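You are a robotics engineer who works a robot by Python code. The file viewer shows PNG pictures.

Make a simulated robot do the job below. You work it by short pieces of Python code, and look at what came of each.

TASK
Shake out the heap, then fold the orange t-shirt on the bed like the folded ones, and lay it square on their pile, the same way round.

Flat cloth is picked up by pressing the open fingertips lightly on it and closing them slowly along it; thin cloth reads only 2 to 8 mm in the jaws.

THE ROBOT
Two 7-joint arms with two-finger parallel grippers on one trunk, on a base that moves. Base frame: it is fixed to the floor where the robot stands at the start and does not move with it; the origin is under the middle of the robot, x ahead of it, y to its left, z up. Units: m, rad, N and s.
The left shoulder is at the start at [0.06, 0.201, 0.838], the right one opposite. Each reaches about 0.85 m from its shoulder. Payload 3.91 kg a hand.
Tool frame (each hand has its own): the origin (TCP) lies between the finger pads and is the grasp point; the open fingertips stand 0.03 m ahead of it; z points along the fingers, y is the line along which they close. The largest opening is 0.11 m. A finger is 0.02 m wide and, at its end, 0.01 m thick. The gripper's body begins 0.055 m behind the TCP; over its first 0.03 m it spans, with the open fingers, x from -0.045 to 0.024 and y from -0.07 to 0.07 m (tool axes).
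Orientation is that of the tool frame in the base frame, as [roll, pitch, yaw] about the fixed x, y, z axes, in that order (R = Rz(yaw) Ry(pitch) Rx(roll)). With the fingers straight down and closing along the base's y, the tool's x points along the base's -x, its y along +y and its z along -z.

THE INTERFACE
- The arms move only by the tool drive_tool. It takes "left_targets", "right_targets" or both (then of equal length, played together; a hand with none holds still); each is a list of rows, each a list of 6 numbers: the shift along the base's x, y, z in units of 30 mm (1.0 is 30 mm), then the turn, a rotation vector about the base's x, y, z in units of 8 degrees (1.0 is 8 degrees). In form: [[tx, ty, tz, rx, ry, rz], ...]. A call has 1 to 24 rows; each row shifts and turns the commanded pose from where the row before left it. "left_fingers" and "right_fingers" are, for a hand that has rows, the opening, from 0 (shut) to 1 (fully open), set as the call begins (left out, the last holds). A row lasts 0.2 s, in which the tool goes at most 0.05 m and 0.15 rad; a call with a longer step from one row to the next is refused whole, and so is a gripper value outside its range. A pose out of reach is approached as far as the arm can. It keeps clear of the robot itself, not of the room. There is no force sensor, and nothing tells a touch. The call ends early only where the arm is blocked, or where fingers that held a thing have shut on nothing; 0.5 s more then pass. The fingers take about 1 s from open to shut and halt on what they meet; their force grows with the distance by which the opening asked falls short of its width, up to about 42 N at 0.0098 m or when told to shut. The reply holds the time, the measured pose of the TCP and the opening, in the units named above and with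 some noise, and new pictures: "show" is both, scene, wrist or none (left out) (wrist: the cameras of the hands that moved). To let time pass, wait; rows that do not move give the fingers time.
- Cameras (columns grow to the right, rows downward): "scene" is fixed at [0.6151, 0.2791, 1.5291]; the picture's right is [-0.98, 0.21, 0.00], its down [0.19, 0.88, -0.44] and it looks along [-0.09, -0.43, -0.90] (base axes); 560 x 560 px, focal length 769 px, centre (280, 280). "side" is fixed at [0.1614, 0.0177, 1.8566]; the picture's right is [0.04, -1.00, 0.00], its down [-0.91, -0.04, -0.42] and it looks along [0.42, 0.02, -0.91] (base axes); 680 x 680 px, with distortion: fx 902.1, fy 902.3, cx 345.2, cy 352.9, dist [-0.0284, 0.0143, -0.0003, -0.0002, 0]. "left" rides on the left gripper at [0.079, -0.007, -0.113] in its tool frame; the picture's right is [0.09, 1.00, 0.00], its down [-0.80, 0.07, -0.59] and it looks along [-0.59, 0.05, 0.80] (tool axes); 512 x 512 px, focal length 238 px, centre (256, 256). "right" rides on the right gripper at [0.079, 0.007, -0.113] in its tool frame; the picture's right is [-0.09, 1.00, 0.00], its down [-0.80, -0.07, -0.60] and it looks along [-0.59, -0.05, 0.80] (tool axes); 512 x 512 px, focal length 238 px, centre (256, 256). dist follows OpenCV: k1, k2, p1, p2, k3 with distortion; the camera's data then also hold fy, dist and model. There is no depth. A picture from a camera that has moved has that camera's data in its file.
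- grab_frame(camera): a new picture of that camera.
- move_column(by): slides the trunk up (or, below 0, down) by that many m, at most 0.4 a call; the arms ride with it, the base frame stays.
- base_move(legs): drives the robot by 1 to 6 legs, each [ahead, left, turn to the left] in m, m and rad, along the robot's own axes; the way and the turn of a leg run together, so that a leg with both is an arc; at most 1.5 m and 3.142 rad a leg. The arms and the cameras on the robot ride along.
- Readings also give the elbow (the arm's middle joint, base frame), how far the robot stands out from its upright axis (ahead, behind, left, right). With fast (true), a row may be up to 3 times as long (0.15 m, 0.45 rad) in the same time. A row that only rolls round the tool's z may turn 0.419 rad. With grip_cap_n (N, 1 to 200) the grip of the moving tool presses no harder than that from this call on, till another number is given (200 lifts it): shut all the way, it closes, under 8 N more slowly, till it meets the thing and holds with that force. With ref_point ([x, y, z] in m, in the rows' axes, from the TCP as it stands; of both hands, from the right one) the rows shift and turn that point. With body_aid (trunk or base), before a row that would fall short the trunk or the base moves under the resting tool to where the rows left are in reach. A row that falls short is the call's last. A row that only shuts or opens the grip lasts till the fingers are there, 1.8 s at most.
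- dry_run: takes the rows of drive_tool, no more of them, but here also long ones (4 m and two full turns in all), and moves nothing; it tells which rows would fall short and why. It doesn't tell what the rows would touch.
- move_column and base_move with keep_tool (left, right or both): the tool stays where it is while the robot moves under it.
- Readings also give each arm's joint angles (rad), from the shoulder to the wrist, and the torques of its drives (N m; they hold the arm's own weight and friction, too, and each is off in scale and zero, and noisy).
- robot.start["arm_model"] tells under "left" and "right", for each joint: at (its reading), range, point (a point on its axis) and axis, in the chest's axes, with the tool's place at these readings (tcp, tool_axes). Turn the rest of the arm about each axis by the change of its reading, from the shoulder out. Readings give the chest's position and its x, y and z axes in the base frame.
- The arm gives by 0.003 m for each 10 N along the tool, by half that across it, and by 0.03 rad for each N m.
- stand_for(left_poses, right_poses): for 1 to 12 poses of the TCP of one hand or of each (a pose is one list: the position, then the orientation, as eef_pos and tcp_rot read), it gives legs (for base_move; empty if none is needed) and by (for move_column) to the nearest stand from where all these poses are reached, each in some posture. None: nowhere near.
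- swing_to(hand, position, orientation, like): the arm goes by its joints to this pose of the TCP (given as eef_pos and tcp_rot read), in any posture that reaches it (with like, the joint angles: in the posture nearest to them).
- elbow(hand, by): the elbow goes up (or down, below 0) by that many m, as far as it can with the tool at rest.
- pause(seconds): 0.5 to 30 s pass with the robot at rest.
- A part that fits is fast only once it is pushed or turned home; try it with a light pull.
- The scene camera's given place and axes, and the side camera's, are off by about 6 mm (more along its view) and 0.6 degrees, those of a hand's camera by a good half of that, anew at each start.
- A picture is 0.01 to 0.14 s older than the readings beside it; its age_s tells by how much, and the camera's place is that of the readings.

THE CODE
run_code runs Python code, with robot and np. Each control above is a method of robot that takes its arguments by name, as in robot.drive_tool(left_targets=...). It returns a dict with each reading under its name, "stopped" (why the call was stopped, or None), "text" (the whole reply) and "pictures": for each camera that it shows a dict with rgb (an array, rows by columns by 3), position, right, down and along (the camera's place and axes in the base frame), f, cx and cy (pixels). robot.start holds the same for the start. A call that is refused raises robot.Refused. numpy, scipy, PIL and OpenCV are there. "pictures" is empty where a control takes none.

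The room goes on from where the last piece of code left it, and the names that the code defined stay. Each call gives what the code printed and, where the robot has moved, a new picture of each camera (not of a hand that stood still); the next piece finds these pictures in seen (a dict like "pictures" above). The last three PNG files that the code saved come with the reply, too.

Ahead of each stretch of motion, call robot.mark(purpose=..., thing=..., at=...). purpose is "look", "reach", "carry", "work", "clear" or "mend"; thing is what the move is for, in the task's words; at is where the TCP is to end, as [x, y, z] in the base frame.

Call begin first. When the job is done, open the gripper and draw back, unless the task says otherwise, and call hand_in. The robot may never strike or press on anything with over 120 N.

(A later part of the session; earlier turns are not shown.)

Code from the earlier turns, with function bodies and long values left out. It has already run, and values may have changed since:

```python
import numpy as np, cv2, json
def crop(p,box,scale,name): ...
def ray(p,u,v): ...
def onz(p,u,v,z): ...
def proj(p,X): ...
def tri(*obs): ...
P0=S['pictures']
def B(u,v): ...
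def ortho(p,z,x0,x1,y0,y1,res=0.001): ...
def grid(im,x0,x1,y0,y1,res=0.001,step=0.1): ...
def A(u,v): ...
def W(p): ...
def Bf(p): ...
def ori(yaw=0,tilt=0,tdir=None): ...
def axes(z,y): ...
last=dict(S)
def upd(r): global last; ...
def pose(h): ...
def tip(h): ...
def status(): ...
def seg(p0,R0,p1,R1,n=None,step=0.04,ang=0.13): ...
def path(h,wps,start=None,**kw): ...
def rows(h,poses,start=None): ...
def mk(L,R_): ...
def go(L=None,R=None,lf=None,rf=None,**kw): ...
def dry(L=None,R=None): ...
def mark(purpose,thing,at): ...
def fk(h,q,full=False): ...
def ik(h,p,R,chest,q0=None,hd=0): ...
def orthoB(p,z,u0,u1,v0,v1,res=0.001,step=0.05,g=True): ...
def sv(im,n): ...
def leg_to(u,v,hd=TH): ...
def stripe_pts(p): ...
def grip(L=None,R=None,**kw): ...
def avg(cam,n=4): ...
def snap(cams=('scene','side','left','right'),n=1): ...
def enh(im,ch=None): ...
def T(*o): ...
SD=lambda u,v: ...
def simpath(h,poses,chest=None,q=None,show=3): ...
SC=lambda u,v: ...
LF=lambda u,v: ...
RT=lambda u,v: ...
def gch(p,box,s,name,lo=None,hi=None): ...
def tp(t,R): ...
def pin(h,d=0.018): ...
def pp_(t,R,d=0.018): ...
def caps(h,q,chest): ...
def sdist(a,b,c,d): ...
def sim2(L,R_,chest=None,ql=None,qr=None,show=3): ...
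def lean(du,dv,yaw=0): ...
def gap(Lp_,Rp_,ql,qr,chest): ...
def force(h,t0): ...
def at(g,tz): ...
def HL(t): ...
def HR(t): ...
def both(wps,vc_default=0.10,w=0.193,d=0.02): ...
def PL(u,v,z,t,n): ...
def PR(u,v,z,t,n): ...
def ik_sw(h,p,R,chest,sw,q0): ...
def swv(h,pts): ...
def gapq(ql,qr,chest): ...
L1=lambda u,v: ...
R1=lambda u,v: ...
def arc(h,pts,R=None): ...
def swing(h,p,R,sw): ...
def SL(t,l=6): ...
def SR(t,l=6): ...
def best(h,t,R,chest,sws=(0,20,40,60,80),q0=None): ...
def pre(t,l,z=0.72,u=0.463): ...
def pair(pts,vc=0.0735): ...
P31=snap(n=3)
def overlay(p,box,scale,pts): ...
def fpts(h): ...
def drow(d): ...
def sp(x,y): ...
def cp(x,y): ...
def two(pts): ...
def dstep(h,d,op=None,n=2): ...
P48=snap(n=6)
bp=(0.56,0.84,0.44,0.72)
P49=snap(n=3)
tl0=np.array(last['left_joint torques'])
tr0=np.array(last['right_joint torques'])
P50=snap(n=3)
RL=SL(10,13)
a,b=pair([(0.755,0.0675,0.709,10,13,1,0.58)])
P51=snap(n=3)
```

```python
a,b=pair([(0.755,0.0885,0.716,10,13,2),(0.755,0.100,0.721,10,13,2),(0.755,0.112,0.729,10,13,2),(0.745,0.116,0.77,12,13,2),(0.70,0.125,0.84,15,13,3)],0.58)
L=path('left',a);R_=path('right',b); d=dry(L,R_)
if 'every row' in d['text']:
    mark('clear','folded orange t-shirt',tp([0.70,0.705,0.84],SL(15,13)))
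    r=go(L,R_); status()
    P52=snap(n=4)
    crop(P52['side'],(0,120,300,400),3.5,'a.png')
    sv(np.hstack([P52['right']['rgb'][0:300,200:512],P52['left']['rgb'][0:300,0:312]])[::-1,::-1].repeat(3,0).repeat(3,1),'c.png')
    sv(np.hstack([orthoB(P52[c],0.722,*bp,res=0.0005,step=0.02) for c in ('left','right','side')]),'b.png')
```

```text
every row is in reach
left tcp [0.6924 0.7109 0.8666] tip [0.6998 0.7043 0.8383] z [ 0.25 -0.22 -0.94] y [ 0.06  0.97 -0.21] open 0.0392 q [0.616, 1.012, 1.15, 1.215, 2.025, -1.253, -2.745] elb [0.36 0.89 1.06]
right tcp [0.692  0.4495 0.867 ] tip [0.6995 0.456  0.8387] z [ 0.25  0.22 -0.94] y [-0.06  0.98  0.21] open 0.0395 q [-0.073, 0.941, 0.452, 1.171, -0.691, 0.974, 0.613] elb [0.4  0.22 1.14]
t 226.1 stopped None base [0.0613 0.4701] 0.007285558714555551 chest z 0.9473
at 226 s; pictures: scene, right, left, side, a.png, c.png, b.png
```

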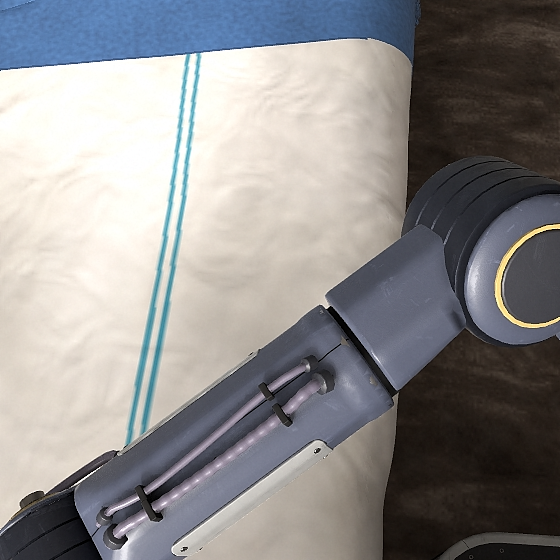

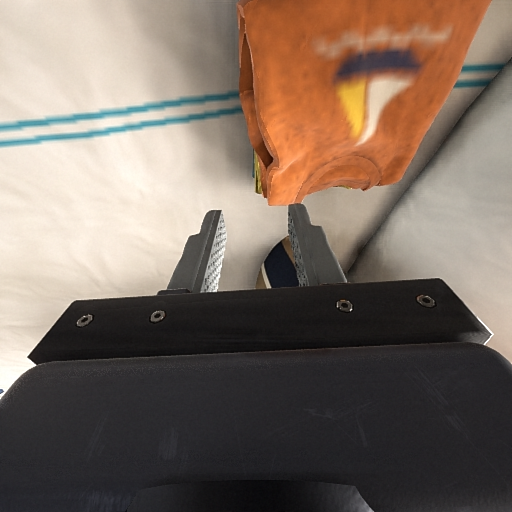

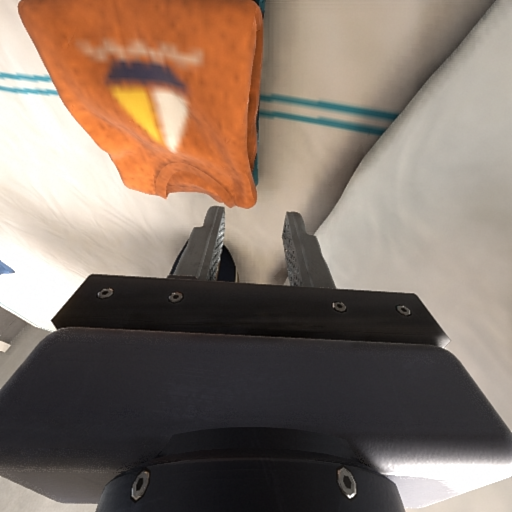

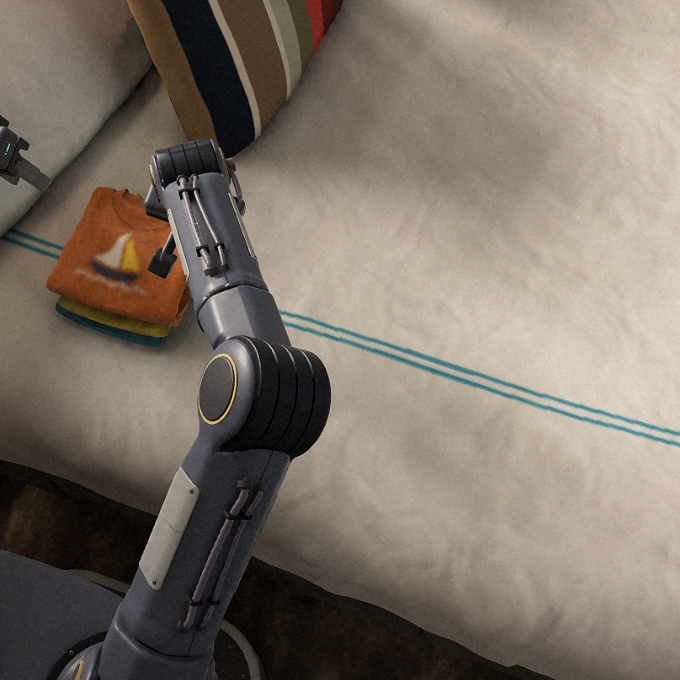

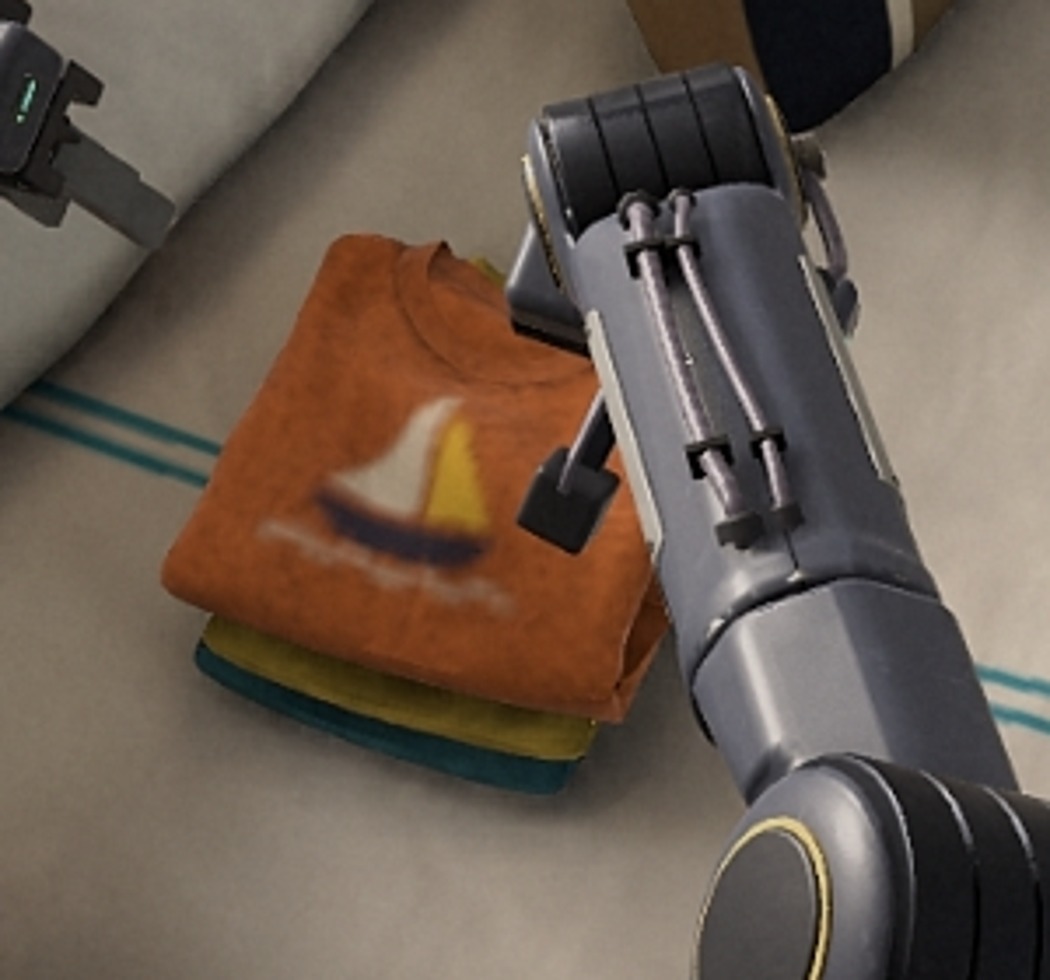

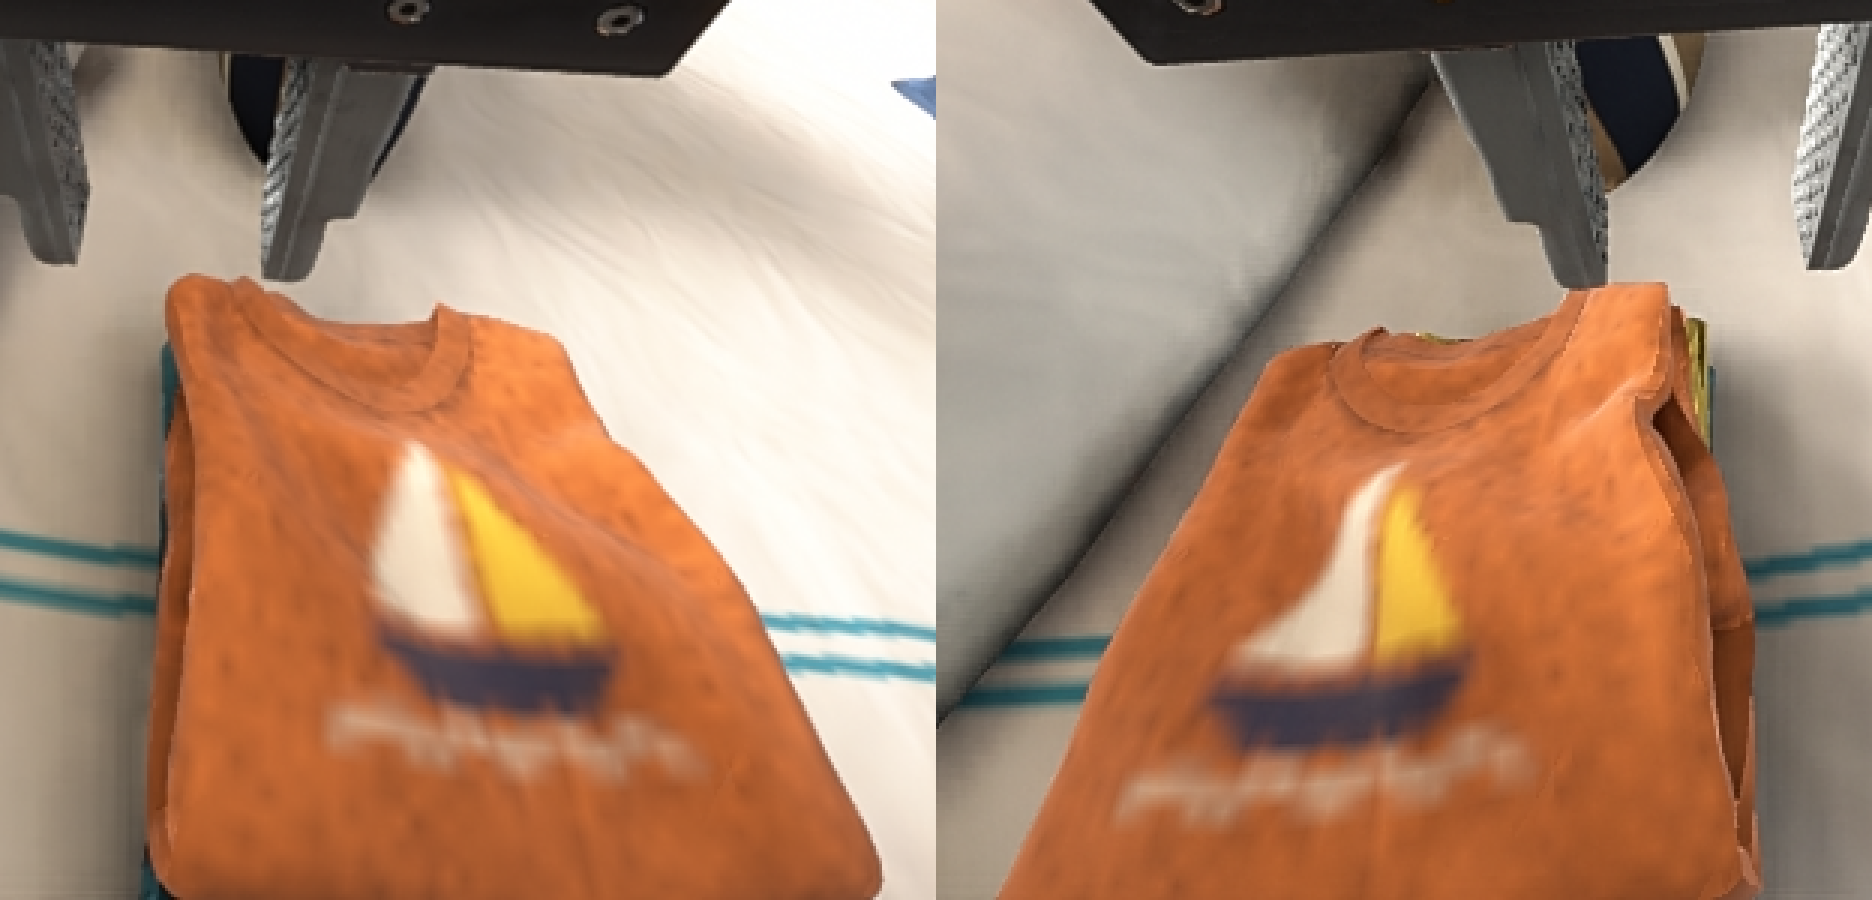

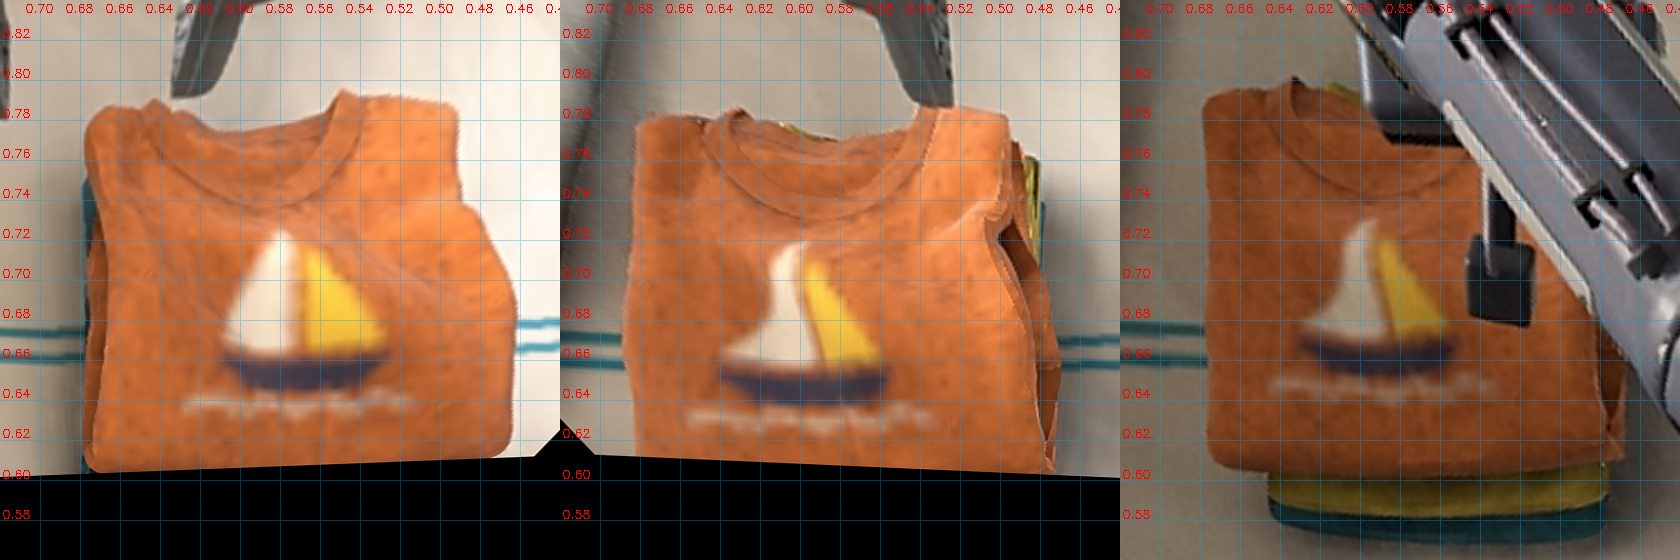

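```python
Lc,Rc=P52['left'],P52['right']
def lp(x,y): return (Lc,312-(x+0.5)/3-0.5,300-(y+0.5)/3-0.5)
def rp(x,y): return (Rc,512-(x-936+0.5)/3-0.5,300-(y+0.5)/3-0.5)
for n,a,b in [('sailtop',(415,441),(1402,465)),('hullL',(383,638),(1213,692)),('hullR',(617,653),(1475,655)),('waveL',(328,725),(1118,812)),('waveR',(708,775),(1535,780)),('Lneck',(245,279),(1382,329)),('Rneck',(438,304),(1575,290)),('Rshoulder',(560,340),(1666,286)),('Lshoulder',(175,285),(1272,358)),('notch',(611,437),(1640,405)),('Rfold',(882,885),(1745,880))]:
    print(n,T(lp(*a),rp(*b)))
# dense height by plane sweep between the two hand cameras
zs=np.arange(0.70,0.765,0.002); box=(0.61,0.79,0.47,0.68)
def g(p,z):
    a=orthoB(p,z,*box,res=0.001,g=False).astype(np.float32); a=cv2.cvtColor(a,cv2.COLOR_RGB2GRAY); a=np.log(a+5)
    return cv2.GaussianBlur(a,(0,0),1.0)-cv2.GaussianBlur(a,(0,0),4)
sc=[]
for z in zs:
    a,b=g(Lc,z),g(Rc,z); f=lambda x:cv2.GaussianBlur(x,(0,0),7)
    sc.append(f(a*b)/np.sqrt(f(a*a)*f(b*b)+1e-12))
sc=np.array(sc); H=zs[sc.argmax(0)]; Q=sc.max(0)
np.set_printoptions(linewidth=200)
print(np.where(Q>0.45,((H-0.703)*1000).round(),-1)[10::20,10::19].astype(int))
```

```text
sailtop (array([0.714, 0.589, 0.735]), array([0.003, 0.003]))
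hullL (array([0.65 , 0.62 , 0.745]), array([0.003, 0.003]))
hullR (array([0.653, 0.544, 0.741]), array([0.003, 0.003]))
waveL (array([0.629, 0.638, 0.742]), array([0.005, 0.005]))
waveR (array([0.628, 0.525, 0.736]), array([0.004, 0.004]))
Lneck (array([0.796, 0.639, 0.711]), array([0.002, 0.002]))
Rneck (array([0.8  , 0.543, 0.712]), array([0.003, 0.003]))
Rshoulder (array([0.781, 0.496, 0.725]), array([0.002, 0.002]))
Lshoulder (array([0.775, 0.675, 0.727]), array([0., 0.]))
notch (array([0.727, 0.503, 0.733]), array([0.005, 0.005]))
Rfold (array([0.61 , 0.475, 0.727]), array([0.004, 0.004]))
[[-1 -1 19 13 -1 -1 -1 -1 -1 -1 -1]
 [-1 -1 -1 -1 37  7 13 13 -1 17 11]
 [29 -1 27 29 -1 -1 -1 -1 -1 -1 -1]
 [45 -1 -1 -1 -1 -1 -1 -1 -1 -1 29]
 [51 -1 33 35 35 -1 -1  9 -1 -1 -1]
 [55 -1 -1 27 53 13 47 -1 -1 -1 -1]
 [ 7 -1 -1 -1 -1  9 -1 -1 -1 -1 -1]
 [-1 -1 -1 49 59 -1 -1 -1 -1 -1 -1]
 [-1 -3 -3 -1 -1 -1 -1 -1 -1 -1 -1]]
at 226 s; pictures: none, as the robot has not moved
```

```python
RLe=SL(22,10); RRe=SR(22,10)
L=path('left',[(tp([0.57,0.68,0.90],RLe),RLe,7)]); R_=path('right',[(tp([0.55,0.26,0.90],RRe),RRe,7)])
d=dry(L,R_); ql,qr=sim2(L,R_,show=7); ch=Bf(last['chest position']); el=fk('left',ql,True)[2][3]+ch; print('left elbow',el.round(2))
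if 'every row' in d['text'] and el[1]<0.95:
    mark('clear','folded orange t-shirt',tp([0.57,0.68,0.90],RLe))
    r=go(L,R_,lf=1.0,rf=1.0); status()
    P53=snap(n=5)
    crop(P53['side'],(20,150,260,380),4.5,'a.png')
    sv(np.hstack([orthoB(P53['side'],0.725,*bp,res=0.0005,step=0.02),orthoB(P31['side'],0.70,*bp,res=0.0005,step=0.02)]),'b.png')
    dd=np.abs(cv2.GaussianBlur(P53['side']['rgb'].astype(np.float32),(0,0),1)-cv2.GaussianBlur(P0['side']['rgb'].astype(np.float32),(0,0),1)).max(2)
    sv(np.hstack([P0['side']['rgb'],np.dstack([np.clip(dd*3,0,255).astype(np.uint8)]*3)]),'c.png')
```

```text
every row is in reach
6 L [ 0.9  0.6  1.4  1.8  2.1 -1.1 -2.4] 0.0 R [ 0.4  0.2  0.5  1.9 -0.5  0.7  0.3] 0.0 gap 0.283 up up low 0.888 up
left elbow [0.24 0.92 1.15]
left tcp [0.5583 0.6849 0.9272] tip [0.5694 0.6796 0.8998] z [ 0.37 -0.17 -0.91] y [ 0.07  0.98 -0.16] open 0.1095 q [0.934, 0.623, 1.363, 1.829, 2.096, -1.047, -2.461] elb [0.24 0.92 1.15]
right tcp [0.5389 0.2546 0.9275] tip [0.5501 0.2598 0.9002] z [ 0.37  0.18 -0.91] y [-0.07  0.98  0.16] open 0.1099 q [0.44, 0.218, 0.534, 1.902, -0.442, 0.712, 0.25] elb [0.19 0.13 1.25]
t 228.6 stopped None base [0.0614 0.4701] 0.007285558714555551 chest z 0.947
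at 229 s; pictures: scene, right, left, side, a.png, b.png, c.png
```

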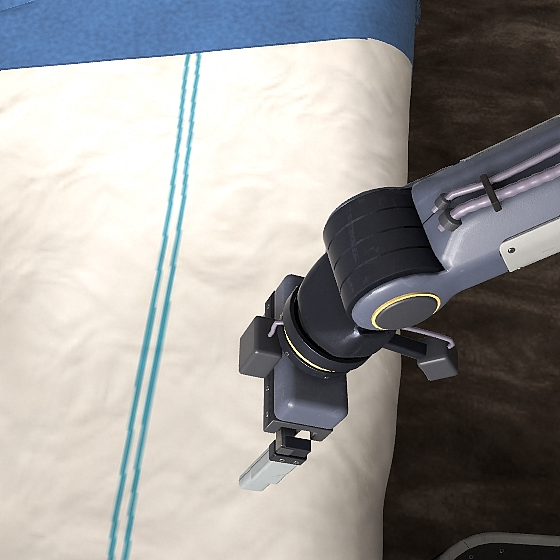

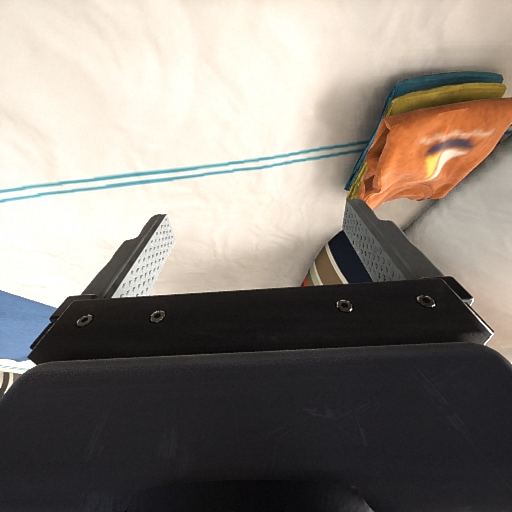

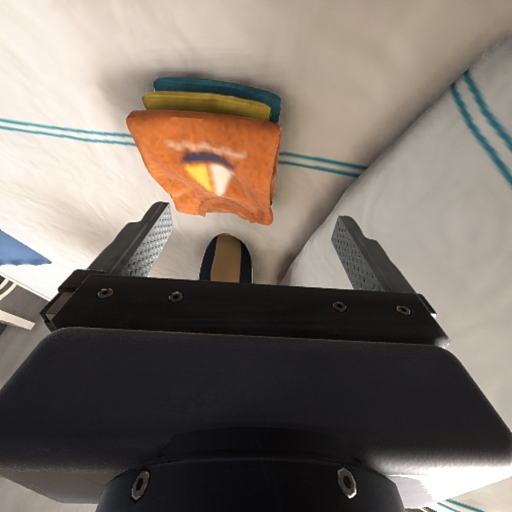

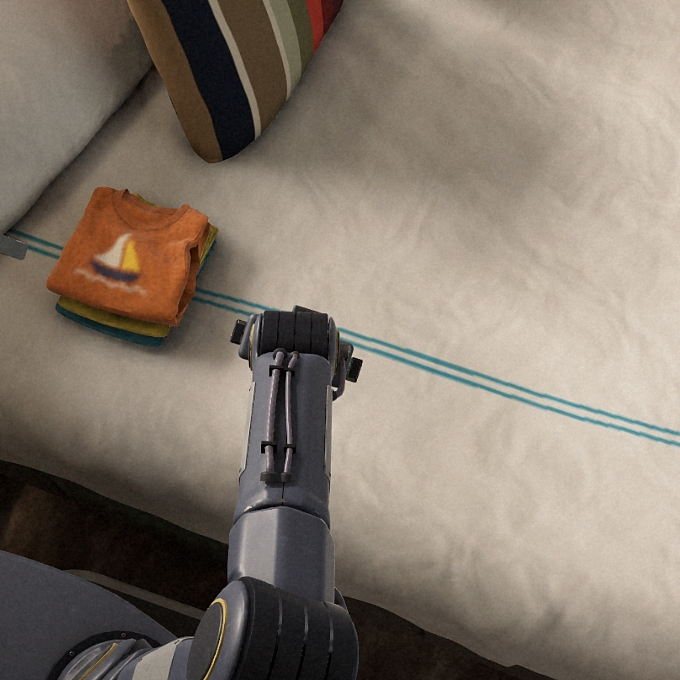

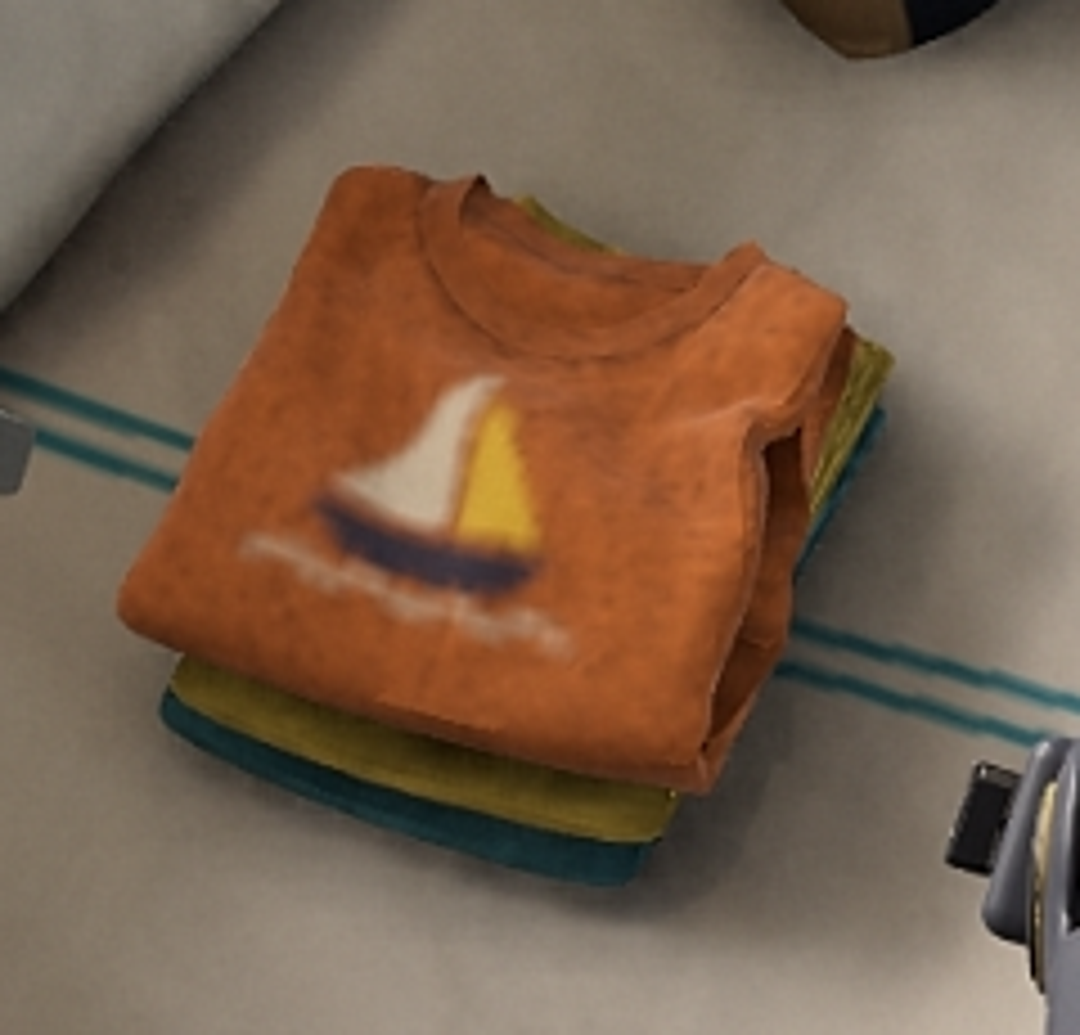

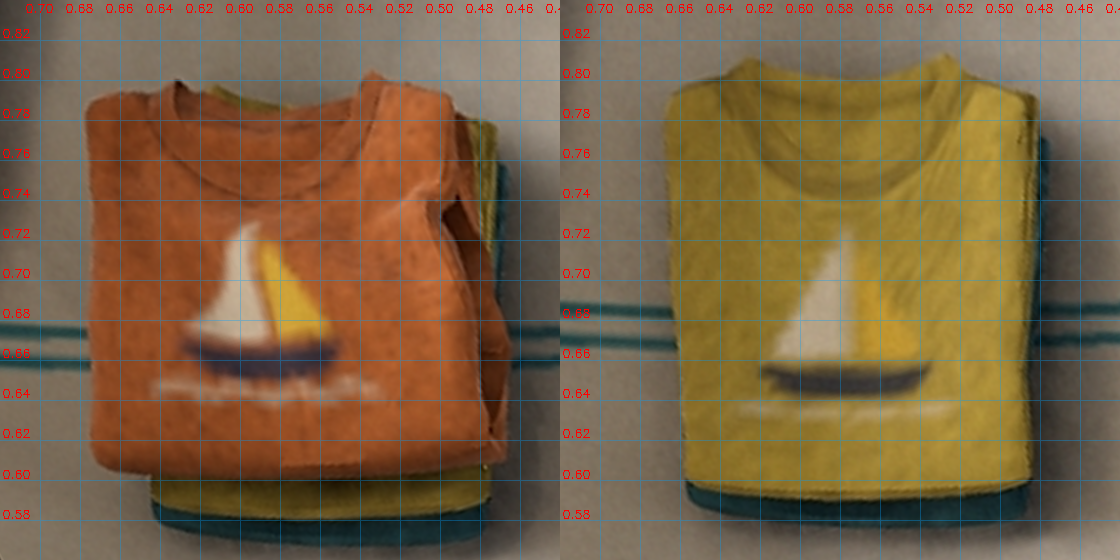

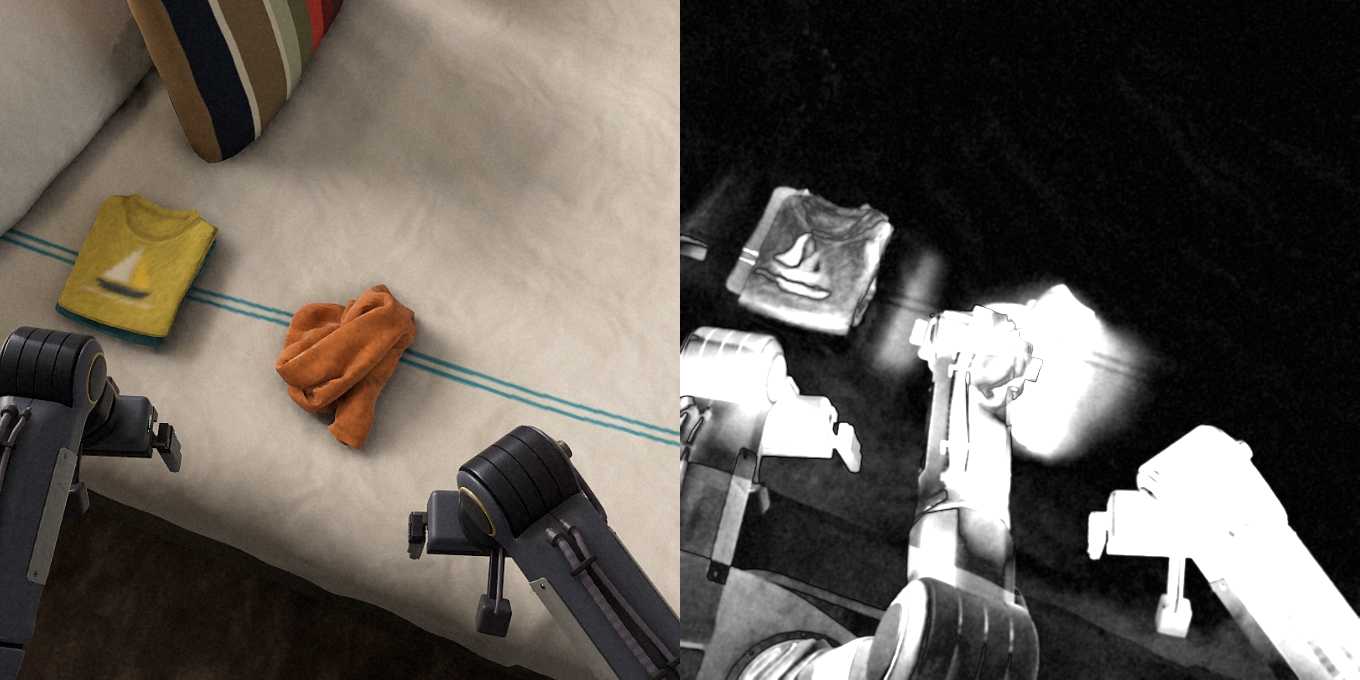

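Request:
hand_in()

```text
Handed in.
```

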